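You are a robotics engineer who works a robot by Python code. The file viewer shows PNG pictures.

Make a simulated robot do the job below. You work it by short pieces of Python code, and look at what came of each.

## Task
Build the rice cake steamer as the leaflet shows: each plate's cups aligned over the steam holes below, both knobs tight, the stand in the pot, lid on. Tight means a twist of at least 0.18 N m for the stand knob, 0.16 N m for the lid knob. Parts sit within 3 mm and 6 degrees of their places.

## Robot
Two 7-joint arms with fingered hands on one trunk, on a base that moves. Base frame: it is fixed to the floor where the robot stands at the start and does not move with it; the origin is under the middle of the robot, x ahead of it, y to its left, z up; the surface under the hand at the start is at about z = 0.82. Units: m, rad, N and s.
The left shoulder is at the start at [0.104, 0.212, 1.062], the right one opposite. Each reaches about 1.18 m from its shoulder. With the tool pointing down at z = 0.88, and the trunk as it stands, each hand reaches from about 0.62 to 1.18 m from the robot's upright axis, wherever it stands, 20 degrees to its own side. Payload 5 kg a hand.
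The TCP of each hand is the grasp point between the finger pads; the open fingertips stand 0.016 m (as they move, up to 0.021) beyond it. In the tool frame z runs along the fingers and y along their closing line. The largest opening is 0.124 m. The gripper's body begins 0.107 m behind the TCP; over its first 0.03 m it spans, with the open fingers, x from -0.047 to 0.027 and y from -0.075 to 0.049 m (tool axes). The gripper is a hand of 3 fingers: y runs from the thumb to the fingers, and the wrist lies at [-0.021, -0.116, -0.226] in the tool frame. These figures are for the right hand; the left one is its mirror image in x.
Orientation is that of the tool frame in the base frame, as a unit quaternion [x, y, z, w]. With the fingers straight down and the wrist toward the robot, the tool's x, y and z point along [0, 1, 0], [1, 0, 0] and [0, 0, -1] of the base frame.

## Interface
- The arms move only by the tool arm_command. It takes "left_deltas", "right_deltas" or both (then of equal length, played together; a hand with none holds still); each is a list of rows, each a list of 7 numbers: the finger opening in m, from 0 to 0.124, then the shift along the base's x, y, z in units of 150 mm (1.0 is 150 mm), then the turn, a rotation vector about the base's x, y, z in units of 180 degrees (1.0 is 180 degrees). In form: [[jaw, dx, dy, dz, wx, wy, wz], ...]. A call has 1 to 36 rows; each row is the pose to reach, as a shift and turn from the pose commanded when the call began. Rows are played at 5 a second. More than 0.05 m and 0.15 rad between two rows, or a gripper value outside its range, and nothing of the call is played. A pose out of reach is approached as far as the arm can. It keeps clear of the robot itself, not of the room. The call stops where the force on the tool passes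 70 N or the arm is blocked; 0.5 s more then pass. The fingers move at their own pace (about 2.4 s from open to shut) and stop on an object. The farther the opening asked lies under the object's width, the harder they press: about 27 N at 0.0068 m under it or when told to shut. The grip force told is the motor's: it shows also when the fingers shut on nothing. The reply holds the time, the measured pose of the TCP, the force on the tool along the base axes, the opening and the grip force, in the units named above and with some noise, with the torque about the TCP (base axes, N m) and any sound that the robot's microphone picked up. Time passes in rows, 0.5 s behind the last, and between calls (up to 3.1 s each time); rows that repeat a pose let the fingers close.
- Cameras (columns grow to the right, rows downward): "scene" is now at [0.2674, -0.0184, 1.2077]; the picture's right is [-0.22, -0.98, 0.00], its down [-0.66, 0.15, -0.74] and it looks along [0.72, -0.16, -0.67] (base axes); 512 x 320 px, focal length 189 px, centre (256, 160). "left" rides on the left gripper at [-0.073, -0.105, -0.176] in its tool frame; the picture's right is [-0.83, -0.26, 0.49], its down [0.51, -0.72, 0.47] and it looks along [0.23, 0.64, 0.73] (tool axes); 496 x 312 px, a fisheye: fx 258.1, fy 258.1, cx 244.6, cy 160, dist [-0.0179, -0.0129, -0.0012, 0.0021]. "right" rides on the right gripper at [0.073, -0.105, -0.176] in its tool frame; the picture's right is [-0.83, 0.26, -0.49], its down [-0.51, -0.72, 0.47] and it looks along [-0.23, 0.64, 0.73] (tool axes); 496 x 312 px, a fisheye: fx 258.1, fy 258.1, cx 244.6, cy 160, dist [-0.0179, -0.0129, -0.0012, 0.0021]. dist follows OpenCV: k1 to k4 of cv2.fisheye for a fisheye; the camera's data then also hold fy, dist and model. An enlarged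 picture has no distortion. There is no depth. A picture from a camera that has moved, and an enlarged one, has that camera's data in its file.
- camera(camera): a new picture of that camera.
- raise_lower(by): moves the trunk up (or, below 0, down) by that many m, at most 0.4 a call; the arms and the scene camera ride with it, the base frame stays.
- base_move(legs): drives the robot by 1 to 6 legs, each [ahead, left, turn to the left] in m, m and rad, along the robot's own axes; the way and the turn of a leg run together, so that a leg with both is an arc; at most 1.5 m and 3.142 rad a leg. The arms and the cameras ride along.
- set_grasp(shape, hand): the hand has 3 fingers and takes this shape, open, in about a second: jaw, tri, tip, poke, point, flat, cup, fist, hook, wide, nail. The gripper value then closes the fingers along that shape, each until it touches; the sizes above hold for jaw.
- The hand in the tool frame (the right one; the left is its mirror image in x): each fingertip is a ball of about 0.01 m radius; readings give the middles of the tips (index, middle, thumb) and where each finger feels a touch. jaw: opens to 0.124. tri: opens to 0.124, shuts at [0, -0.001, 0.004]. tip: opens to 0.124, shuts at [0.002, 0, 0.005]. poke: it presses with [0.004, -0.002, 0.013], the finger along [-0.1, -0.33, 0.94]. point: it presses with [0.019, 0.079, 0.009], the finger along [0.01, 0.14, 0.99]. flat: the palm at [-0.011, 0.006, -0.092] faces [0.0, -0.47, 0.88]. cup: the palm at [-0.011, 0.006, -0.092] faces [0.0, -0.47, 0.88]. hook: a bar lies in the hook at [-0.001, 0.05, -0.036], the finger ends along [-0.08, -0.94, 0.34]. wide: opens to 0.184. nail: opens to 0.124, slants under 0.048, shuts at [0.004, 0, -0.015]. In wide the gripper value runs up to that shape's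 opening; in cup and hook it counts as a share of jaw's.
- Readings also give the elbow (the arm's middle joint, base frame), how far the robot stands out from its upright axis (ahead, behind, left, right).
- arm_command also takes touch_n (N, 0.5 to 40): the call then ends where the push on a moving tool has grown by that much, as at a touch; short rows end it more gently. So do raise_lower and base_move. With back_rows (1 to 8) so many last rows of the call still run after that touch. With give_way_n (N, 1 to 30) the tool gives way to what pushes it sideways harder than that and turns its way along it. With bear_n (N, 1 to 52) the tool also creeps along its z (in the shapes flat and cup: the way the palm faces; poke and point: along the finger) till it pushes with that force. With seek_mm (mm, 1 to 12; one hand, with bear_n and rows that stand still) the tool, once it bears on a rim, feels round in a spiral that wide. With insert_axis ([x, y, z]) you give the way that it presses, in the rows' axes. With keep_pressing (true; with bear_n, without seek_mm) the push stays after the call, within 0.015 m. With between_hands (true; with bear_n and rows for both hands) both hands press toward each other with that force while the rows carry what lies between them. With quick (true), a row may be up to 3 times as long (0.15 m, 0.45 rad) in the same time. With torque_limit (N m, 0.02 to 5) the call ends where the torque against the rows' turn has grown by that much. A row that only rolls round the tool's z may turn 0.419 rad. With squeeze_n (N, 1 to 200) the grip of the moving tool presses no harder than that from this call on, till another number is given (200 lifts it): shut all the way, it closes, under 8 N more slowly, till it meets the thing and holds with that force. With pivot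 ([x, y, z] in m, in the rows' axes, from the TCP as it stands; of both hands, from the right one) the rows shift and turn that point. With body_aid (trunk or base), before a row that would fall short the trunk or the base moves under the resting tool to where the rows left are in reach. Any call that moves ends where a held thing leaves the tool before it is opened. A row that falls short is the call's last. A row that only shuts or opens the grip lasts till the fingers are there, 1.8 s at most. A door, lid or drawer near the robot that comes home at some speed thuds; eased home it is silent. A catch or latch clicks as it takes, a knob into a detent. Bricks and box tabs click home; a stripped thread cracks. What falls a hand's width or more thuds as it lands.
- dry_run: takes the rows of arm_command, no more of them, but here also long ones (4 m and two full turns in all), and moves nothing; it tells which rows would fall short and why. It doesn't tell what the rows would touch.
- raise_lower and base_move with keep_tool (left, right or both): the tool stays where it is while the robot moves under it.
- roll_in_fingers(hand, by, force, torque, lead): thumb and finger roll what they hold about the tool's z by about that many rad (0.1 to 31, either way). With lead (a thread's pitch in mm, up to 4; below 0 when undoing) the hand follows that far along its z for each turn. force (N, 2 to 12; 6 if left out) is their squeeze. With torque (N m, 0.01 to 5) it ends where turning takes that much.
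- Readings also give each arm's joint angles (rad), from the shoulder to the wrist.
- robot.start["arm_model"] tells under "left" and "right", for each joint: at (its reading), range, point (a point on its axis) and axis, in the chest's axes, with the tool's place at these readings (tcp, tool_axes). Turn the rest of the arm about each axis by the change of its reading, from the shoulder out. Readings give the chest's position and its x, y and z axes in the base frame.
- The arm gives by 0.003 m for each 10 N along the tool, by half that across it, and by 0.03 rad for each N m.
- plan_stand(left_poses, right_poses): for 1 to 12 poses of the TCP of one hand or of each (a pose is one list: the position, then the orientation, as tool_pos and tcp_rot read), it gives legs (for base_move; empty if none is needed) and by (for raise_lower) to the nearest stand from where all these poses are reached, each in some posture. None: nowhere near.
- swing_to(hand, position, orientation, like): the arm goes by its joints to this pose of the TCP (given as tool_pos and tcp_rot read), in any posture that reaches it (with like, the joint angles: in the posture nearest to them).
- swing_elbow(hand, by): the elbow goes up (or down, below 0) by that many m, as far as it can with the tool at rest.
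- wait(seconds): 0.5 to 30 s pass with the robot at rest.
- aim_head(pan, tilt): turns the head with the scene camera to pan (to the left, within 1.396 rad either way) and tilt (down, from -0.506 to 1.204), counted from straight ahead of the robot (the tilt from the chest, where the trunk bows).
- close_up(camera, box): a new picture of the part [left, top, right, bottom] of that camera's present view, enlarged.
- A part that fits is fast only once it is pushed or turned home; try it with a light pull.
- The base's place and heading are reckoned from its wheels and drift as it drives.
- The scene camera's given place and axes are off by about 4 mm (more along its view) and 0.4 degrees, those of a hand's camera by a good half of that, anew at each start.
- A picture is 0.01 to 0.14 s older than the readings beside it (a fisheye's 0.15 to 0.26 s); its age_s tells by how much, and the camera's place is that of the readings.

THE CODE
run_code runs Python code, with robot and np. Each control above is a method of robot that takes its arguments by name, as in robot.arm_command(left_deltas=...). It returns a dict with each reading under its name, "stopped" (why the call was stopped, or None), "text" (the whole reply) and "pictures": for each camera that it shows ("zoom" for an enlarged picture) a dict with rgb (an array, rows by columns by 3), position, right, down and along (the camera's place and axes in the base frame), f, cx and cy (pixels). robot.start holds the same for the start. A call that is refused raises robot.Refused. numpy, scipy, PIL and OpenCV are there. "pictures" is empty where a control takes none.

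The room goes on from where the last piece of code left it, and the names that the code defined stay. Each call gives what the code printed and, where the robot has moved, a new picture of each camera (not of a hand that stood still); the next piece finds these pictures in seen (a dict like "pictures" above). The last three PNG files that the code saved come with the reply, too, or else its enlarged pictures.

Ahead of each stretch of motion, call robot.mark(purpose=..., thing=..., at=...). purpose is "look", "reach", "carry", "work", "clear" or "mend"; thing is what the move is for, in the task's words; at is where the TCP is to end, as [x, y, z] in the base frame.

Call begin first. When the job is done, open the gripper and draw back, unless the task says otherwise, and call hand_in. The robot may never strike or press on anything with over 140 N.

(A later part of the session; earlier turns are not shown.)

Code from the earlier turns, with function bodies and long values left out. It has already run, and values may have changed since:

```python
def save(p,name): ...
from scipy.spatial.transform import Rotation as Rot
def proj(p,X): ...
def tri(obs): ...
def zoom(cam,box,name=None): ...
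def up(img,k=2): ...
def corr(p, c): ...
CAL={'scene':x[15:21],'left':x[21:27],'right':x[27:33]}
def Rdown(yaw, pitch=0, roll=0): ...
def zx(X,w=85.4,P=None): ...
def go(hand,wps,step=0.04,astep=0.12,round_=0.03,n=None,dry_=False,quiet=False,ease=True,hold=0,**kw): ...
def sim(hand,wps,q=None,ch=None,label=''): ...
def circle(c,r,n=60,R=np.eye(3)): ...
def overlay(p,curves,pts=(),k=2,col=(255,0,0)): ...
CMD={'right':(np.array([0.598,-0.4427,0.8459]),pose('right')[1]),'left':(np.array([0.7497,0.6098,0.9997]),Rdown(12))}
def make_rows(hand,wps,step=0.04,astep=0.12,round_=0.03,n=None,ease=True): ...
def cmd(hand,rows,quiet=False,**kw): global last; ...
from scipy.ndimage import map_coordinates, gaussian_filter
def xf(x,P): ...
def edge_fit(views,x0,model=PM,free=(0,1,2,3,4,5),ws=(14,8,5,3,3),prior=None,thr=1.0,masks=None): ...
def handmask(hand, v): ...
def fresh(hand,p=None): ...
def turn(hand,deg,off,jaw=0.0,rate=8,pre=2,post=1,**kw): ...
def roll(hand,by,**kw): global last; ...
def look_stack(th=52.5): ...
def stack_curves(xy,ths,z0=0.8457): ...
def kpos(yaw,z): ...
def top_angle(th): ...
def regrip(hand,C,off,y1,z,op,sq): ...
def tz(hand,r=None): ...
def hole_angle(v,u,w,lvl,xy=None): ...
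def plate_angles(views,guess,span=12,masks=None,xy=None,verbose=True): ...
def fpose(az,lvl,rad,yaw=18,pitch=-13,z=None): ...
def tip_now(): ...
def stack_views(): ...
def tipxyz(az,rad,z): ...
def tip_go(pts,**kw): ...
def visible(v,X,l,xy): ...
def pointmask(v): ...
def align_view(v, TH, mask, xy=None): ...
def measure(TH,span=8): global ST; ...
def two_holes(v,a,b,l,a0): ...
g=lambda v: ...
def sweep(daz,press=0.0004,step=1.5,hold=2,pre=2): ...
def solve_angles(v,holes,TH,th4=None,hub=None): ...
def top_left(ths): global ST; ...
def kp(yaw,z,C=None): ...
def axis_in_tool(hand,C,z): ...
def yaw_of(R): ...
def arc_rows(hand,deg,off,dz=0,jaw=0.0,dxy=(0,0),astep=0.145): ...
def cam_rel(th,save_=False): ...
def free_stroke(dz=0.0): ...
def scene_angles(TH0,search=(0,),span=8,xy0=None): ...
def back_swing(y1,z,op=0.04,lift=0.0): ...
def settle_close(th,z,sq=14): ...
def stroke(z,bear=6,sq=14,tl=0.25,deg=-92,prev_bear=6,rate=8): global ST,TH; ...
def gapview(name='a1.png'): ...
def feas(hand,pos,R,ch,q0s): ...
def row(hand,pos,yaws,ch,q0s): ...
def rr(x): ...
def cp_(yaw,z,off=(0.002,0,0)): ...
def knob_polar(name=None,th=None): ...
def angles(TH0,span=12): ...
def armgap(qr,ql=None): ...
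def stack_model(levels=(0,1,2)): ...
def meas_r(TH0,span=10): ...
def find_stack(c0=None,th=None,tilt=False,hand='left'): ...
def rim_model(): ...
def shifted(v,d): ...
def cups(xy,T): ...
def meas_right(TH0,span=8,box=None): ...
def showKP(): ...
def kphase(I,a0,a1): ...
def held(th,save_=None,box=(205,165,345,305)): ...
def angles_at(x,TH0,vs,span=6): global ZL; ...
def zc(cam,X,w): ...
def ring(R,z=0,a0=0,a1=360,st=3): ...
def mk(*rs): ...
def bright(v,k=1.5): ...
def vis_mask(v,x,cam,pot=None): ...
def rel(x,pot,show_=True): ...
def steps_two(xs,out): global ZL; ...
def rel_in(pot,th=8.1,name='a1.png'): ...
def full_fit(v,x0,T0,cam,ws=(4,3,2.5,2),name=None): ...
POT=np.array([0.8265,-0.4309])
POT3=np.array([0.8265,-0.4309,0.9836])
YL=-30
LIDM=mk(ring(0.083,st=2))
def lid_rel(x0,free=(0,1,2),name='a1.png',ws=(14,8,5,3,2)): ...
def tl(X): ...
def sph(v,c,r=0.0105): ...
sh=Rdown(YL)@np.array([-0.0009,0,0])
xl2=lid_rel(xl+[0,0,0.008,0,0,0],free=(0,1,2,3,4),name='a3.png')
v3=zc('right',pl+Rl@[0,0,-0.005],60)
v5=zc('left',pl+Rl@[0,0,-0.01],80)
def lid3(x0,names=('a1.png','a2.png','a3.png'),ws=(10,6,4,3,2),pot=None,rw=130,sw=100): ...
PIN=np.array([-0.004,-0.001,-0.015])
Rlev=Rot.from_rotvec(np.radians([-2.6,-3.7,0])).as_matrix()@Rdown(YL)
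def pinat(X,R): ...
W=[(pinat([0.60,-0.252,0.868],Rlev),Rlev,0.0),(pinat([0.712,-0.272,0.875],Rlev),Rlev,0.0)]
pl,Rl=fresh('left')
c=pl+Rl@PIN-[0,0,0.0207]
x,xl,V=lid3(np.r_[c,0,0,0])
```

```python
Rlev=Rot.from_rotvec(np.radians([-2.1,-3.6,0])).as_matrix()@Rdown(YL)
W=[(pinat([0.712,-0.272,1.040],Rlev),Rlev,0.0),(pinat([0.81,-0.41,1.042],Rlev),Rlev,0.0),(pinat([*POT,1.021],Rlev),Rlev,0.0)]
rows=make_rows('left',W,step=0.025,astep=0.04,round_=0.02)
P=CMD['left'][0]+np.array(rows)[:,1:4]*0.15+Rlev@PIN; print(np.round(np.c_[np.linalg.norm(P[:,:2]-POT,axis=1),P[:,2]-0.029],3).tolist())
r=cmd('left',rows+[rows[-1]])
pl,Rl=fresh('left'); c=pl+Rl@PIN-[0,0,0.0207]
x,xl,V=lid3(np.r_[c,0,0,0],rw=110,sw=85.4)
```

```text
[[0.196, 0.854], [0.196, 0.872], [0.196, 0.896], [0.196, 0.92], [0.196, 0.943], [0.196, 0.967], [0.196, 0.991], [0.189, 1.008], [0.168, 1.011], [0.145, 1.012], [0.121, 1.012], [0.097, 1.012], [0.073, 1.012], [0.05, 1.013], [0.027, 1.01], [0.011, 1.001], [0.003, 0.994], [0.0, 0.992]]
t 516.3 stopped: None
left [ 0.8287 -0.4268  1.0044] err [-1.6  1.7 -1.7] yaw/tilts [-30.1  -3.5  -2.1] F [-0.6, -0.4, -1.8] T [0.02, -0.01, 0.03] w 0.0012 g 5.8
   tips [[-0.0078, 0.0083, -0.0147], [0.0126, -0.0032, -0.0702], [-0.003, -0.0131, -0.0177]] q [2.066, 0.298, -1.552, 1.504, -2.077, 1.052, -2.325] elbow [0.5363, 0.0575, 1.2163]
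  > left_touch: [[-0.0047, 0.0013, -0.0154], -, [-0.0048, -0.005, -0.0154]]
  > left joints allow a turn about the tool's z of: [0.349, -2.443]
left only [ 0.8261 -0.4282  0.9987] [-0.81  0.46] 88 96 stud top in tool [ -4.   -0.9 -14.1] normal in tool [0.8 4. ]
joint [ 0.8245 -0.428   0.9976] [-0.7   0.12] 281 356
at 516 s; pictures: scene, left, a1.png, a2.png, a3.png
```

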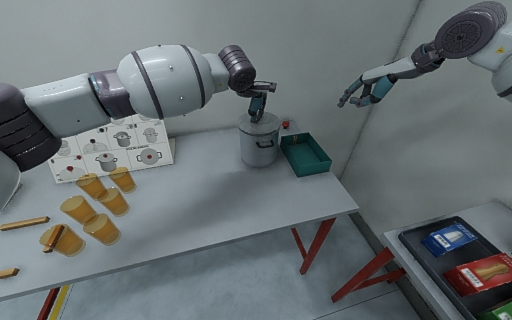

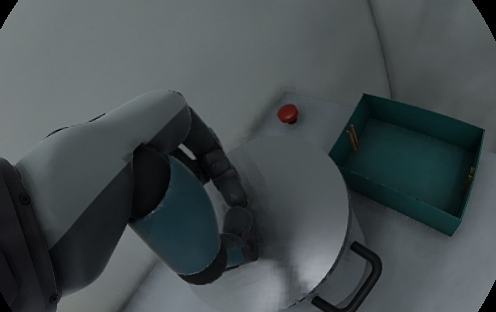

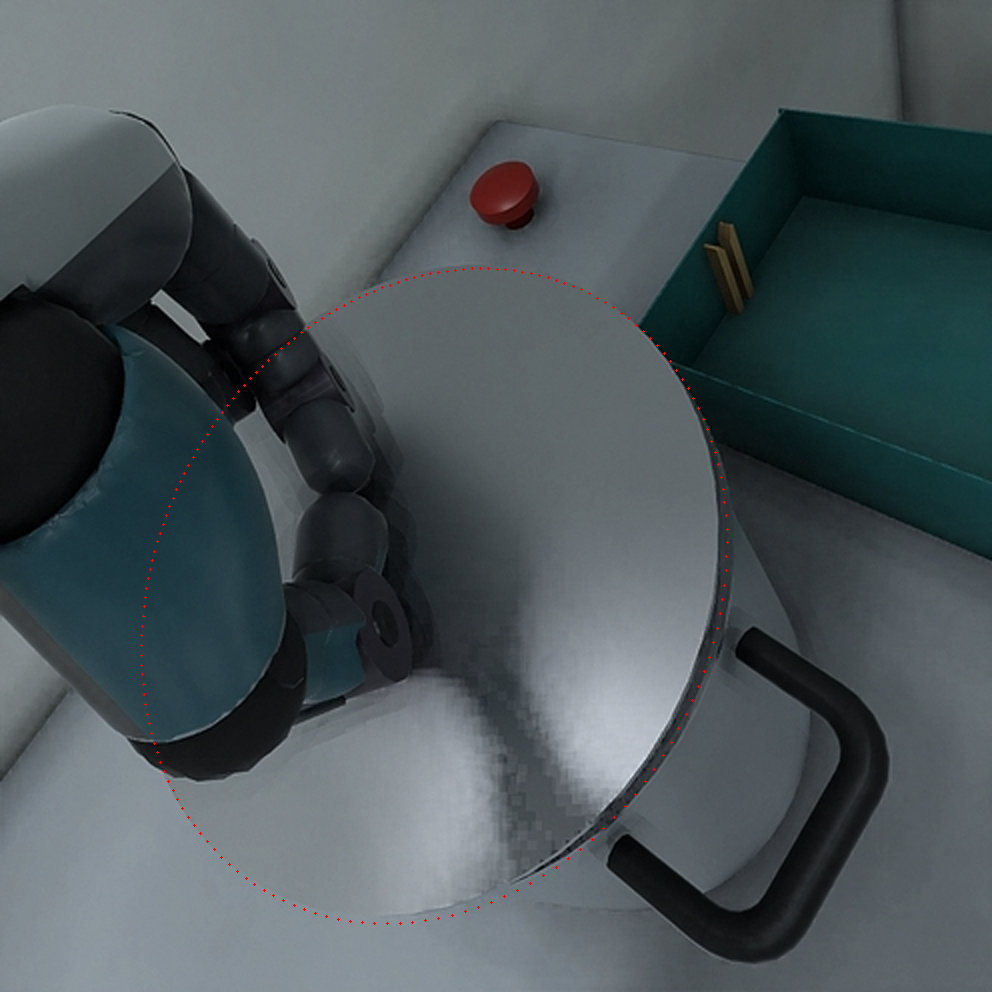

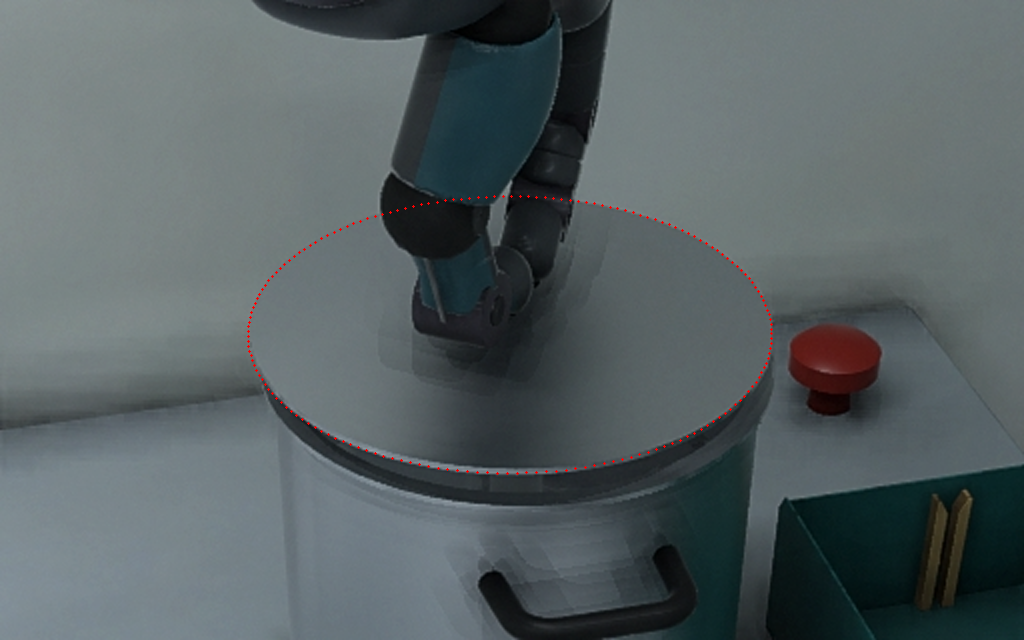

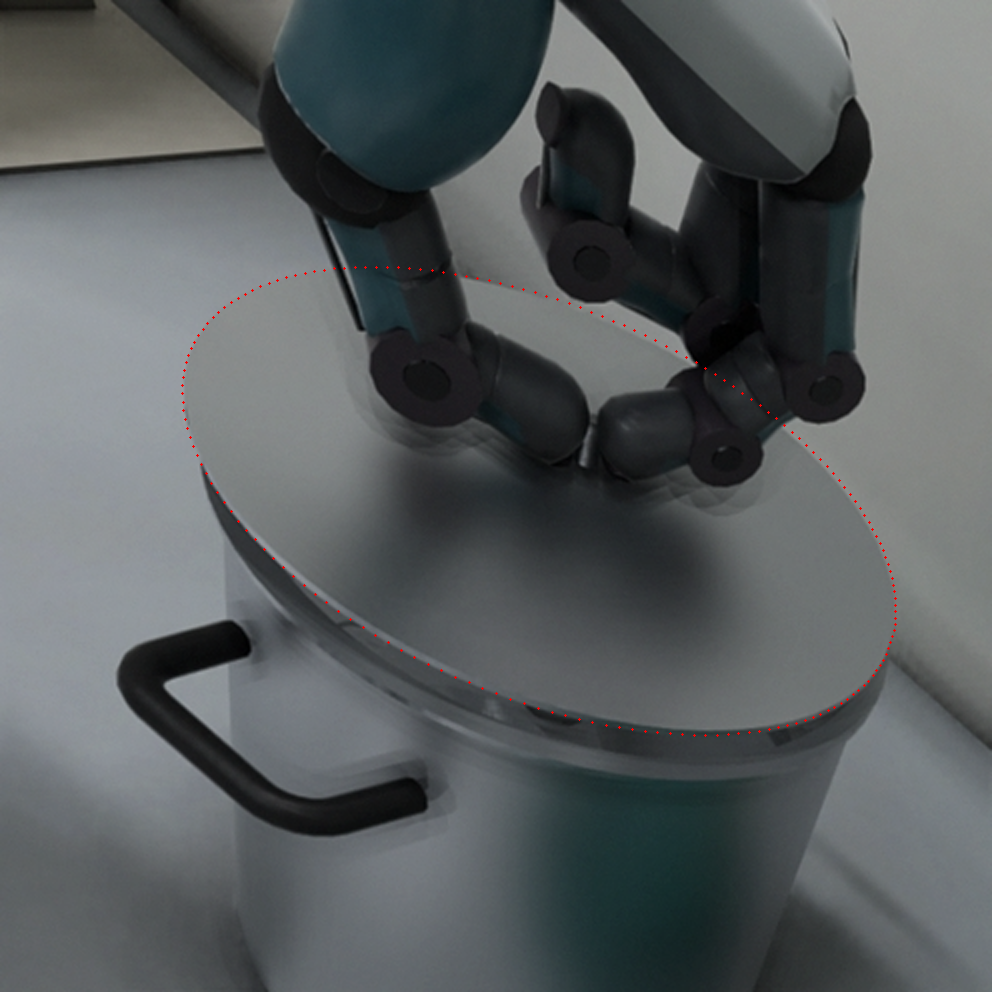

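```python
def side_mask(v,c,lo,hi,base=None):
    o=np.array(v['position']); dv=(o-c)[:2]/np.linalg.norm((o-c)[:2])
    def f(uv,X):
        fr=((X[:,:2]-c[:2])@dv)/np.linalg.norm(X[:,:2]-c[:2],axis=1); ok=(fr>=lo)&(fr<=hi)
        return ok&base(uv,X) if base is not None else ok
    return f
def body_model(v,c,R):
    o=np.array(v['position']); d=(c-o)[:2]; L=np.linalg.norm(d); a=np.arctan2(d[1],d[0])+np.pi; b=np.arccos(R/L)
    Z=np.linspace(-0.14,-0.012,50); P=[np.c_[np.full(50,R*np.cos(a+s*b)),np.full(50,R*np.sin(a+s*b)),Z] for s in (1,-1)]
    return np.vstack(P),np.tile([0,0,1.0],(100,1)),np.zeros(100,int)
def lid_vs_pot(xl):
    V={'scene':corr(zx([*POT,0.96],85.4),CAL['scene']),'right':zc('right',[*POT,0.96],125)}
    D=[];rows_=[]
    for i,(cam,v) in enumerate(V.items()):
        x,n,N=edge_fit([v],xl,model=LIDM,free=(0,1),ws=(6,4,3,2),masks=[side_mask(v,xl[:3],-1,0.25,handmask('left',v))])
        bm=body_model(v,POT3,0.079); o=np.array(v['position']); d=(POT3-o)[:2]; d/=np.linalg.norm(d); nrm=np.array([-d[1],d[0]])
        # lateral position of the pot body from its two silhouettes
        g=gaussian_filter(np.log(v['rgb'].astype(float).mean(2)+8),1.0); s=np.arange(-0.006,0.0061,0.0001); off=[]
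        for k in (0,1):
            Pk=bm[0][50*k+25:50*k+50]+POT3; pr=[]
            for t in s:
                uv=proj(v,Pk+np.r_[nrm*t,0]); pr.append(map_coordinates(g,[uv[:,1]-.5,uv[:,0]-.5],order=1,mode='nearest'))
            G=np.abs(np.gradient(np.array(pr),axis=0)).mean(1); off.append(s[G.argmax()])
        lat=(x[:2]-POT)@nrm-np.mean(off); D.append(lat); rows_.append(nrm)
        print(cam,'lid',x[:2],n,N,'body edges mm',np.round(np.array(off)*1000,1),'lateral lid-pot mm',round(lat*1000,1),'dir',np.round(nrm,2))
        save(overlay(bright(v,1.5),[xf(x,LIDM[0]),circle(POT3,0.083,120),bm[0]+POT3]),f'a{i+1}.png')
    e=np.linalg.solve(np.array(rows_),D); print('lid-pot by lateral offsets mm',np.round(e*1000,1),'by left cam',np.round((xl[:2]-POT)*1000,1)); return e
e=lid_vs_pot(xl)
```

```text
scene lid [ 0.8233 -0.4275] 68 72 body edges mm [-0.3 -1. ] lateral lid-pot mm 3.1 dir [0.25 0.97]
right lid [ 0.8222 -0.4299] 55 62 body edges mm [1.2 0.8] lateral lid-pot mm 2.6 dir [-0.65  0.76]
lid-pot by lateral offsets mm [-0.1  3.3] by left cam [-0.4  2.7]
at 516 s; pictures: a1.png, a2.png
```

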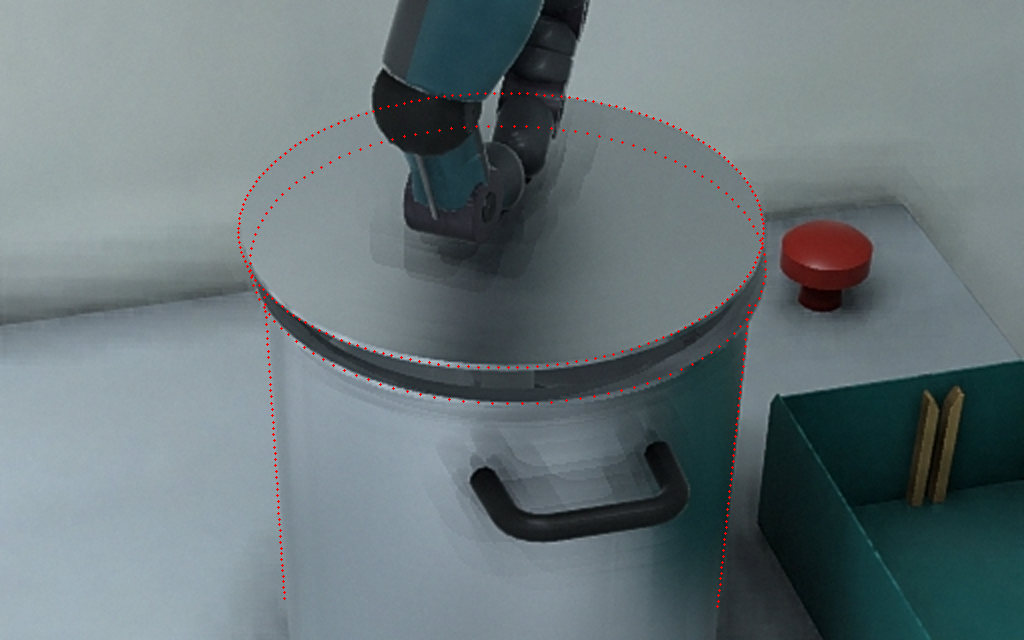

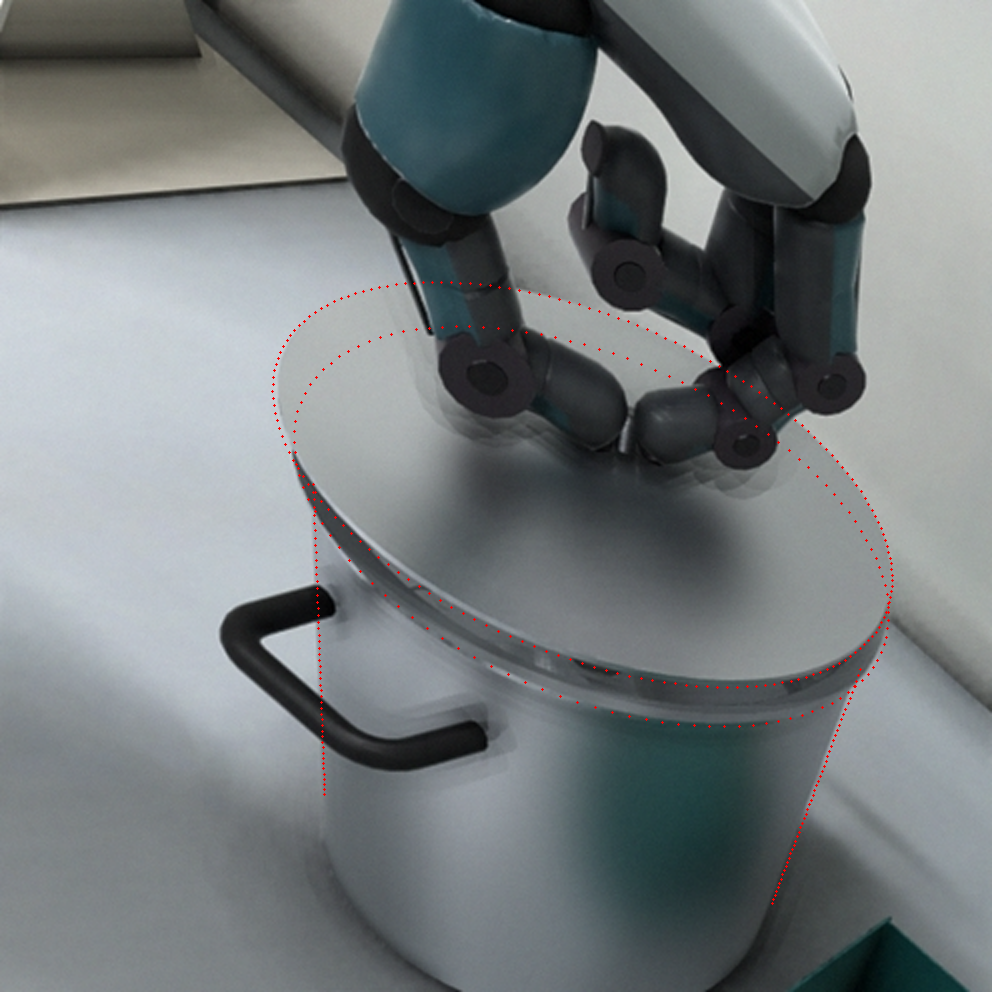

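```python
p0=CMD['left'][0].copy()
r=go('left',[(p0+[0.0003,-0.0028,-0.0035],None,0.0)],n=2,hold=1,quiet=True)
pl,Rl=fresh('left'); print(pl)
def lid_left(x0):
    pl,Rl=fresh('left'); v=corr(zoom('left',[150,70,392,312]),CAL['left'])
    xl,n,N=edge_fit([v],x0,model=LIDM,free=(0,1,2,3,4),ws=(3,2.5,2),masks=[handmask('left',v)])
    print('left cam lid',xl[:3],np.round(np.degrees(xl[3:5]),2),n,N,'stud top in tool',np.round(Rl.T@(xf(xl,np.array([[0,0,0.0207]]))[0]-pl)*1000,1)); save(overlay(bright(v,1.4),[xf(xl,LIDM[0])]),'a3.png'); return xl
x0=xl.copy(); x0[:3]=pl+Rl@np.array([-0.004,-0.0009,-0.0141])-(xf(xl,np.array([[0,0,0.0207]]))[0]-xl[:3])
xl=lid_left(x0); e=lid_vs_pot(xl-[0,0,0.001,0,0,0])
```

```text
[ 0.8308 -0.431   1.0018]
left cam lid [ 0.8268 -0.4338  0.9949] [-1.44  0.84] 96 98 stud top in tool [ -3.8  -1.1 -14. ]
scene lid [ 0.8283 -0.4319] 58 69 body edges mm [-0.3 -0.9] lateral lid-pot mm 0.1 dir [0.25 0.97]
right lid [ 0.8275 -0.4277] 59 66 body edges mm [0.9 0.4] lateral lid-pot mm 1.2 dir [-0.65  0.76]
lid-pot by lateral offsets mm [-1.3  0.4] by left cam [ 0.3 -2.9]
at 517 s; pictures: scene, left, a3.png, a1.png, a2.png
```

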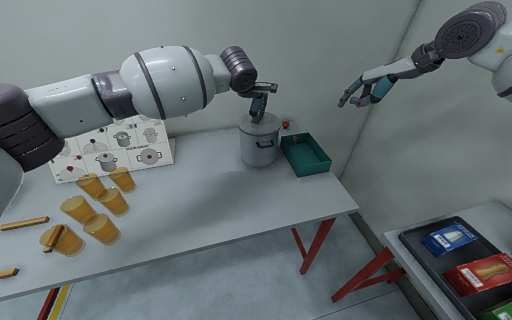

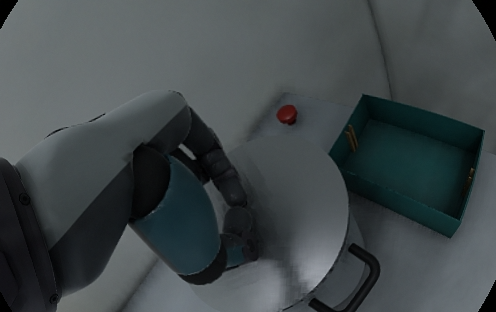

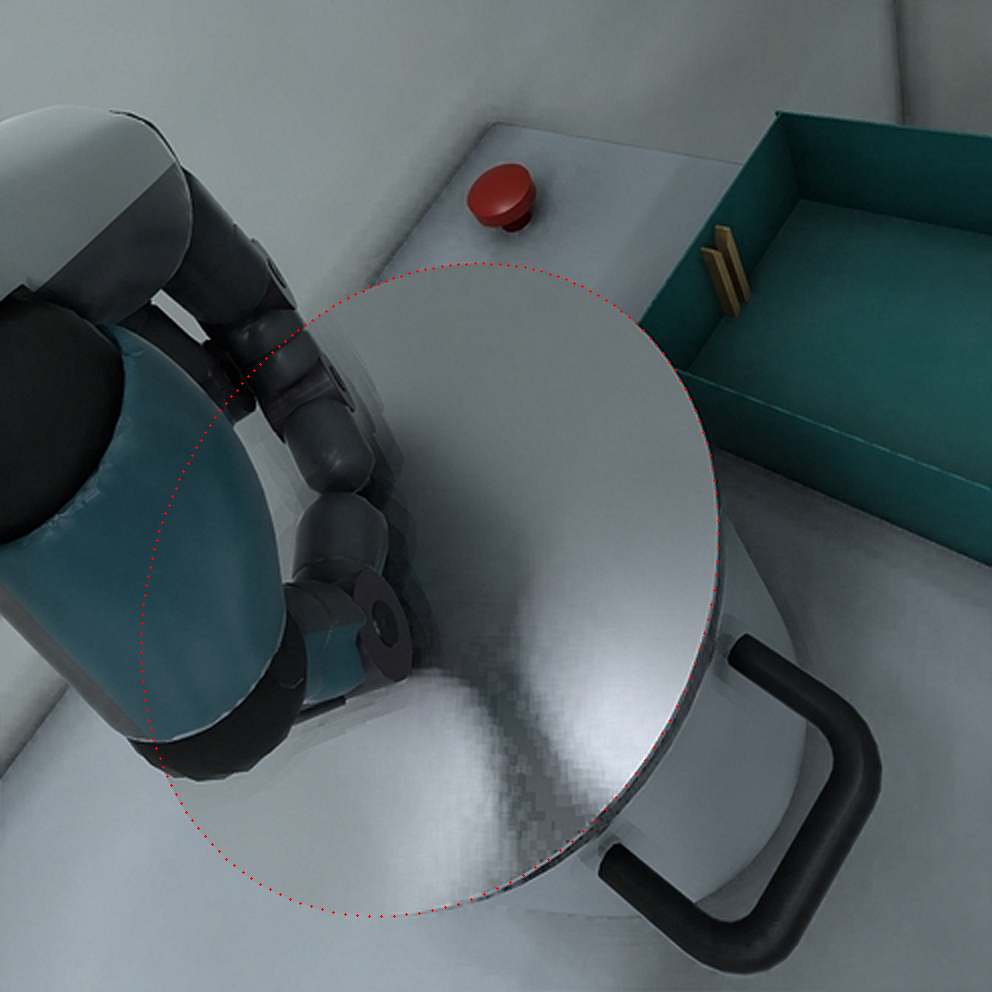

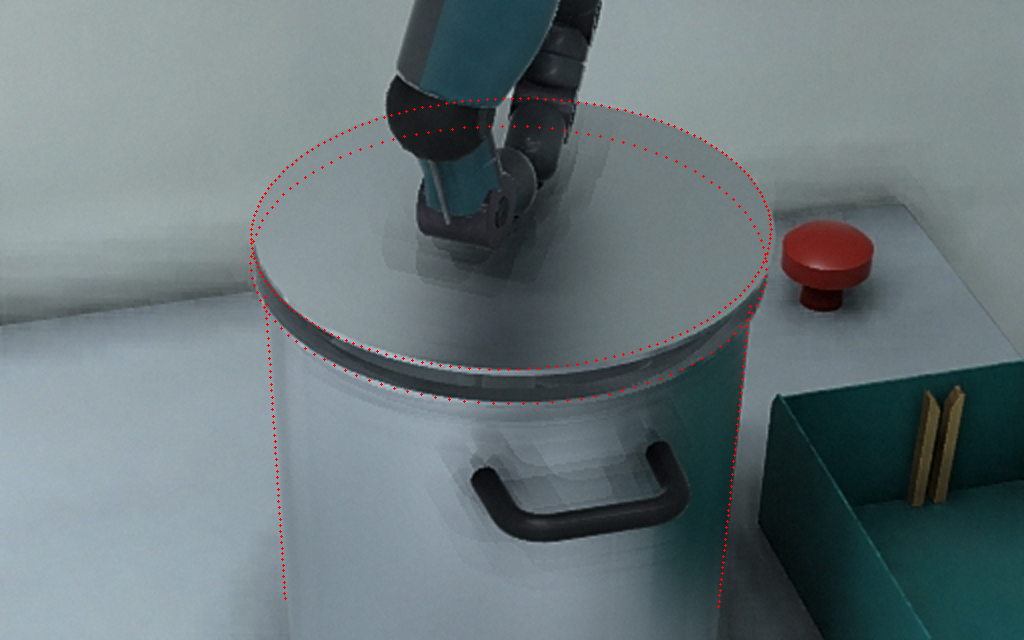

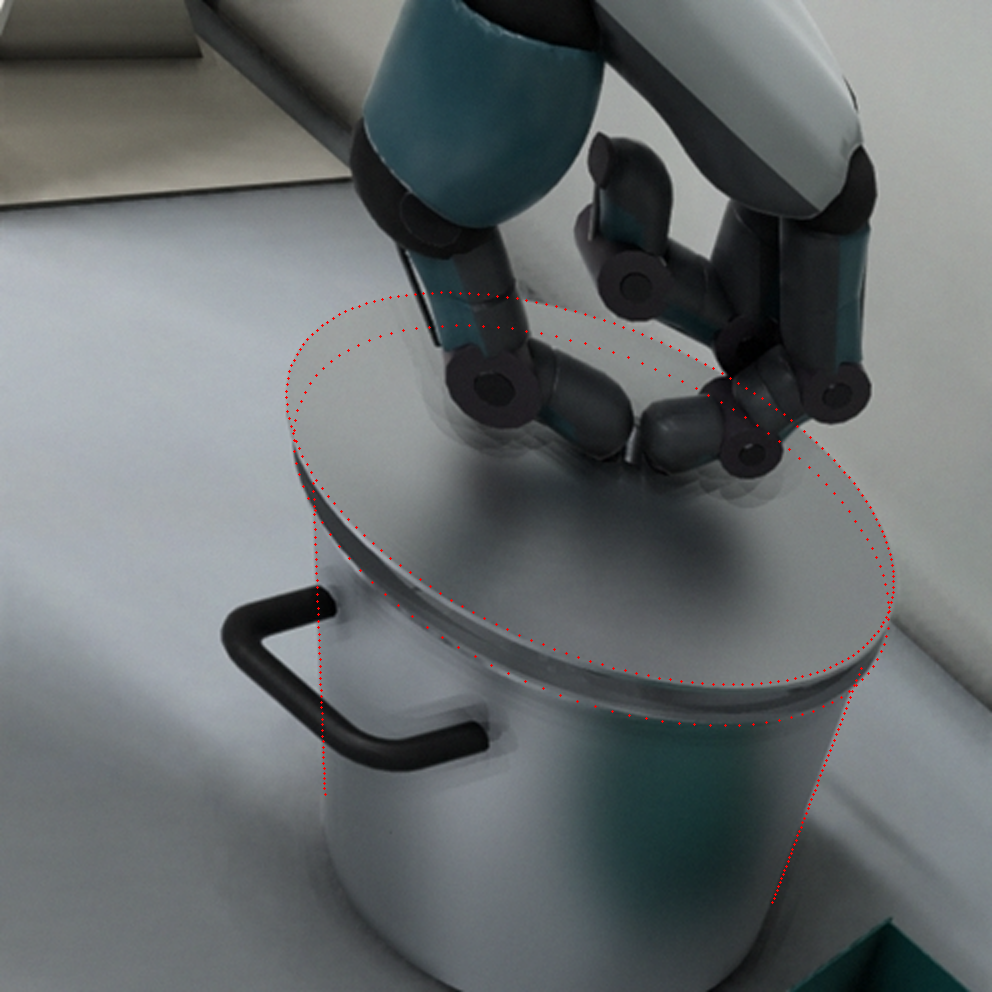

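```python
rows=[[0.0,0.0004/0.15,0,float(-d/0.15),0,0,0] for d in (0.002,0.004,0.006,0.0075,0.009,0.010,0.0105)]
r=cmd('left',rows,touch_n=3.5)
pl,Rl=fresh('left'); print(pl)
x0=xl.copy(); x0[:3]=pl+Rl@np.array([-0.004,-0.001,-0.014])-[0,0,0.0207]; x0[3:5]*=0.5
xl=lid_left(x0); e=lid_vs_pot(xl)
```

```text
t 518.6 stopped: None
left [ 0.8309 -0.4311  0.9917] err [-0.1  0.2 -0.4] yaw/tilts [-30.1  -3.5  -2.1] F [-0.5, 0.0, 0.6] T [0.02, -0.02, -0.01] w 0.0013 g 6.3
   tips [[-0.0075, 0.0067, -0.0148], [0.0126, -0.0032, -0.0702], [-0.0026, -0.0145, -0.0176]] q [2.053, 0.291, -1.56, 1.497, -2.094, 1.04, -2.316] elbow [0.5368, 0.0538, 1.2064]
  > left_touch: [[-0.0049, -0.0004, -0.016], -, [-0.0054, -0.0046, -0.0158]]
  > left joints allow a turn about the tool's z of: [0.349, -2.443]
[ 0.831  -0.4297  0.9911]
left cam lid [ 0.827  -0.4319  0.9854] [0.48 0.02] 96 100 stud top in tool [ -4.1  -1.2 -15.1]
scene lid [ 0.8268 -0.4331] 74 75 body edges mm [-0.4 -0.9] lateral lid-pot mm -1.4 dir [0.25 0.97]
right lid [ 0.8257 -0.4314] 50 60 body edges mm [0.9 0.5] lateral lid-pot mm -0.6 dir [-0.65  0.76]
lid-pot by lateral offsets mm [-0.6 -1.3] by left cam [ 0.5 -1. ]
at 519 s; pictures: scene, left, a3.png, a1.png, a2.png
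```

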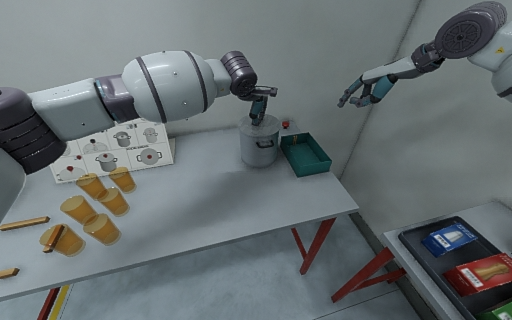

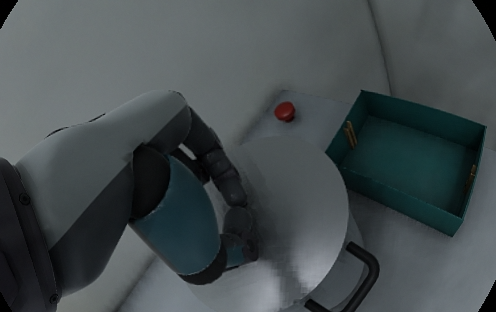

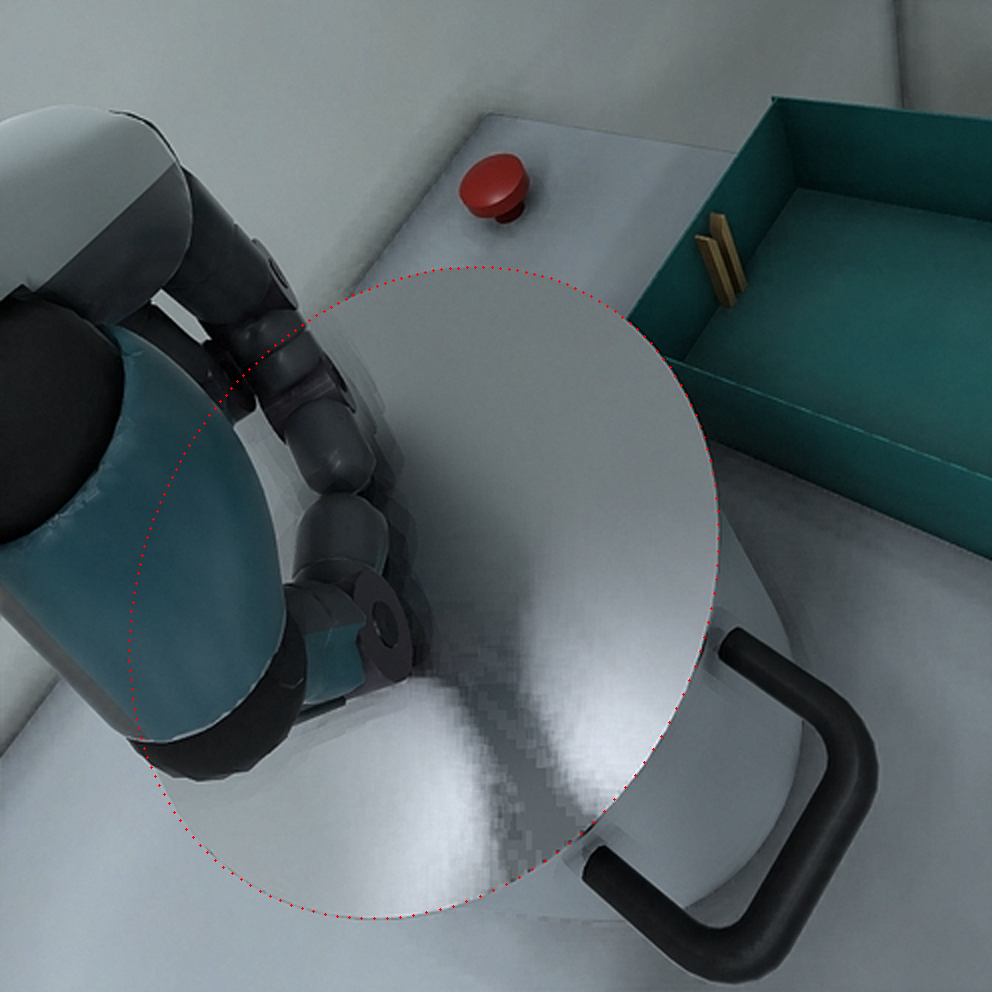

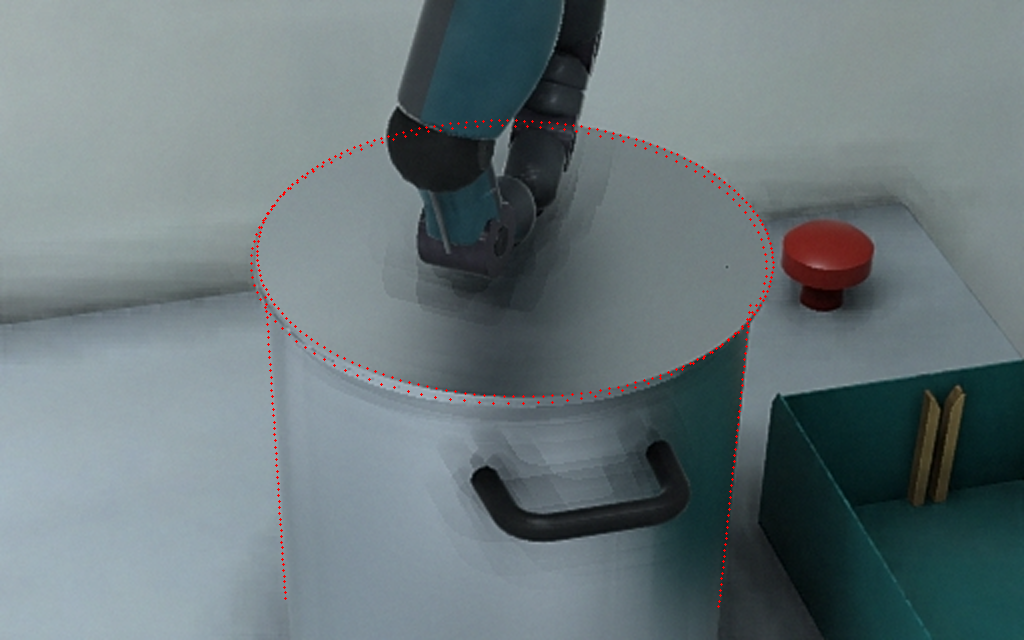

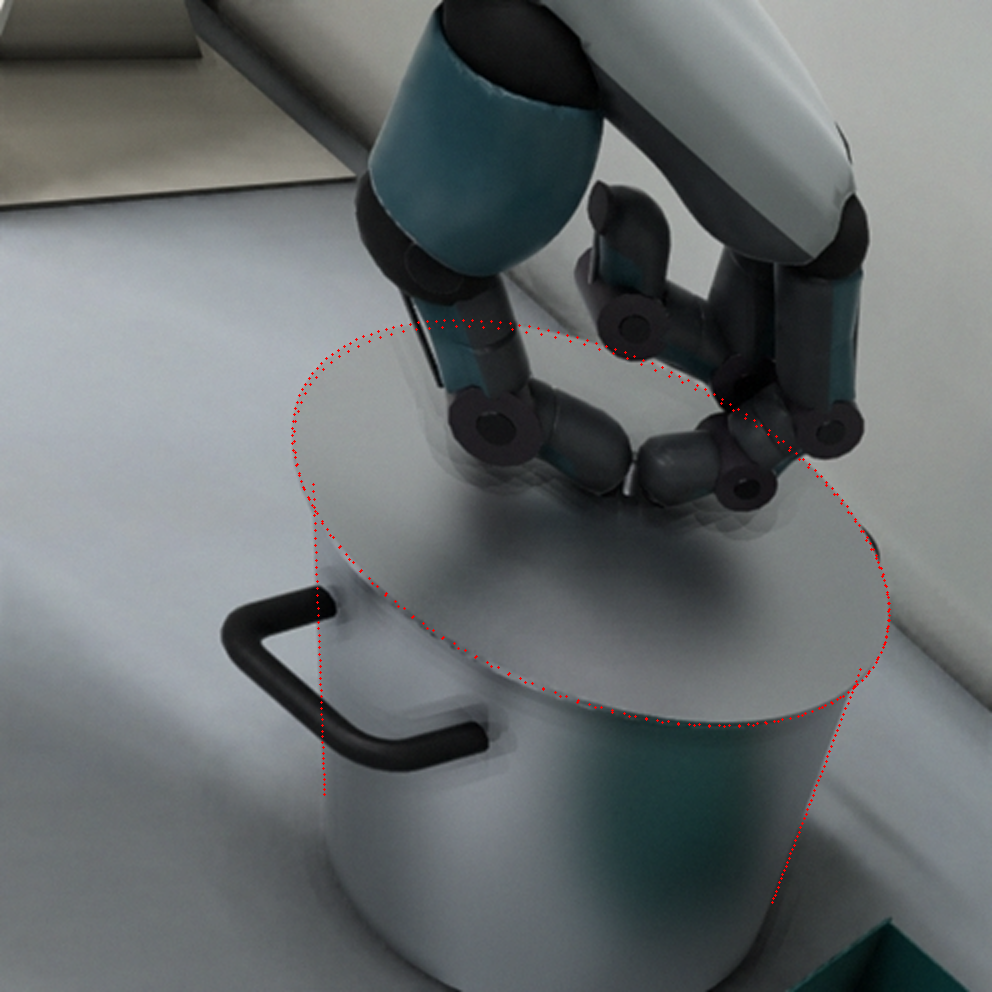

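```python
REDM=mk(ring(0.0197,0.0,st=6))
Vk={'scene':corr(zx([1.017,-0.622,0.84],40),CAL['scene']),'right':zc('right',[1.017,-0.622,0.84],40),'left':zc('left',[1.017,-0.622,0.84],40)}
def red_centroid(v):
    im=v['rgb'].astype(float); m=(im[...,0]>1.5*im[...,1])&(im[...,0]>1.5*im[...,2])&(im[...,0]>45); vv,uu=np.nonzero(m); return uu.mean()+.5,vv.mean()+.5
X0,res_=tri([(v,*red_centroid(v)) for v in Vk.values()]); print(X0,res_)
x,n,N=edge_fit(list(Vk.values()),np.r_[X0[:2],0.848,0,0,0],model=REDM,free=(0,1,2),ws=(10,6,4,3)); print(x,n,N); RED=x[:3].copy()
for i,v in enumerate(Vk.values()): save(overlay(bright(v,1.6),[circle(RED,0.0197),circle(RED-[0,0,0.010],0.0197),circle([*RED[:2],0.82],0.0098),np.c_[np.full(80,1.08),np.linspace(-0.72,-0.5,80),np.full(80,0.82)]]),f'a{i+1}.png')
for yaw in (-50,-60,-70):
    print(yaw)
    W=[(np.array([0.86,-0.66,1.06]),Rdown(yaw*0.5)),(np.r_[RED[:2],0.93],Rdown(yaw)),(np.r_[RED[:2],0.85],Rdown(yaw)),(np.r_[RED[:2]+[-0.02,0],1.04],Rdown(yaw+10)),(np.r_[POT,1.06],Rdown(20)),(np.r_[POT,1.025],Rdown(30)),(np.r_[POT,1.025],Rdown(-20)),(np.r_[POT,1.025],Rdown(-65))]
    sim('right',W if yaw==-60 else W[:3])
```

```text
[ 1.0146 -0.6208  0.8455] [0.0009 0.0006 0.0004]
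[ 1.0141 -0.622   0.849   0.      0.      0.    ] 109 175
-50
 [ 0.86 -0.66  1.06] err 0.0001 dq 0.12 margin 0.22 j6 elbow [ 0.37 -0.84  1.2 ] q [ 1.97  0.96 -1.27  1.58 -2.18  1.44 -2.13] {}
 [ 1.014 -0.622  0.93 ] err 0.0001 dq 0.15 margin 0.48 j4 elbow [ 0.5  -0.67  1.15] q [ 1.91  0.51 -1.35  0.89 -2.39  1.39 -1.85] {'wall': 0.018}
 [ 1.014 -0.622  0.85 ] err 0.0000 dq 0.03 margin 0.45 j4 elbow [ 0.5  -0.66  1.12] q [ 1.83  0.48 -1.37  0.83 -2.41  1.29 -1.81] {'pot': 0.058, 'wall': 0.018}
-60
 [ 0.86 -0.66  1.06] err 0.0001 dq 0.14 margin 0.23 j6 elbow [ 0.37 -0.84  1.2 ] q [ 1.97  0.94 -1.28  1.57 -2.21  1.49 -2.05] {}
 [ 1.014 -0.622  0.93 ] err 0.0002 dq 0.17 margin 0.45 j4 elbow [ 0.51 -0.65  1.16] q [ 1.92  0.45 -1.36  0.81 -2.41  1.47 -1.72] {'wall': 0.023}
 [ 1.014 -0.622  0.85 ] err 0.0000 dq 0.03 margin 0.43 j4 elbow [ 0.51 -0.63  1.12] q [ 1.84  0.42 -1.37  0.74 -2.43  1.37 -1.69] {'pot': 0.054, 'wall': 0.023}
 [ 0.994 -0.622  1.04 ] err 0.0000 dq 0.06 margin 0.44 j4 elbow [ 0.49 -0.7   1.2 ] q [ 2.02  0.56 -1.33  1.01 -2.35  1.54 -1.88] {'wall': 0.025}
 [ 0.826 -0.431  1.06 ] err 0.0000 dq 0.10 margin 0.39 j6 elbow [ 0.42 -0.79  1.18] q [ 1.94  0.81 -1.24  1.7  -1.95  1.25 -2.61] {'wall': 0.048}
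 [ 0.826 -0.431  1.025] err 0.0000 dq 0.11 margin 0.17 j6 elbow [ 0.41 -0.8   1.16] q [ 1.89  0.82 -1.24  1.67 -1.87  1.16 -2.83] {}
 [ 0.826 -0.431  1.025] err 0.0001 dq 0.13 margin 0.30 j6 elbow [ 0.45 -0.76  1.17] q [ 1.93  0.72 -1.31  1.75 -2.28  1.59 -1.85] {}
 [ 0.826 -0.431  1.025] err 0.0001 dq 0.12 margin 0.04 j5 elbow [ 0.49 -0.69  1.22] q [ 2.07  0.55 -1.49  1.56 -2.16  1.97 -1.14] {}
-70
 [ 0.86 -0.66  1.06] err 0.0001 dq 0.13 margin 0.23 j6 elbow [ 0.38 -0.83  1.2 ] q [ 1.97  0.93 -1.28  1.57 -2.24  1.54 -1.97] {}
 [ 1.014 -0.622  0.93 ] err 0.0001 dq 0.21 margin 0.42 j5 elbow [ 0.52 -0.62  1.16] q [ 1.94  0.38 -1.36  0.69 -2.42  1.54 -1.62] {'wall': 0.013}
 [ 1.014 -0.622  0.85 ] err 0.0000 dq 0.04 margin 0.42 j4 elbow [ 0.52 -0.6   1.13] q [ 1.86  0.34 -1.37  0.61 -2.44  1.44 -1.59] {'pot': 0.053, 'wall': 0.013}
at 519 s; pictures: a1.png, a2.png, a3.png
```

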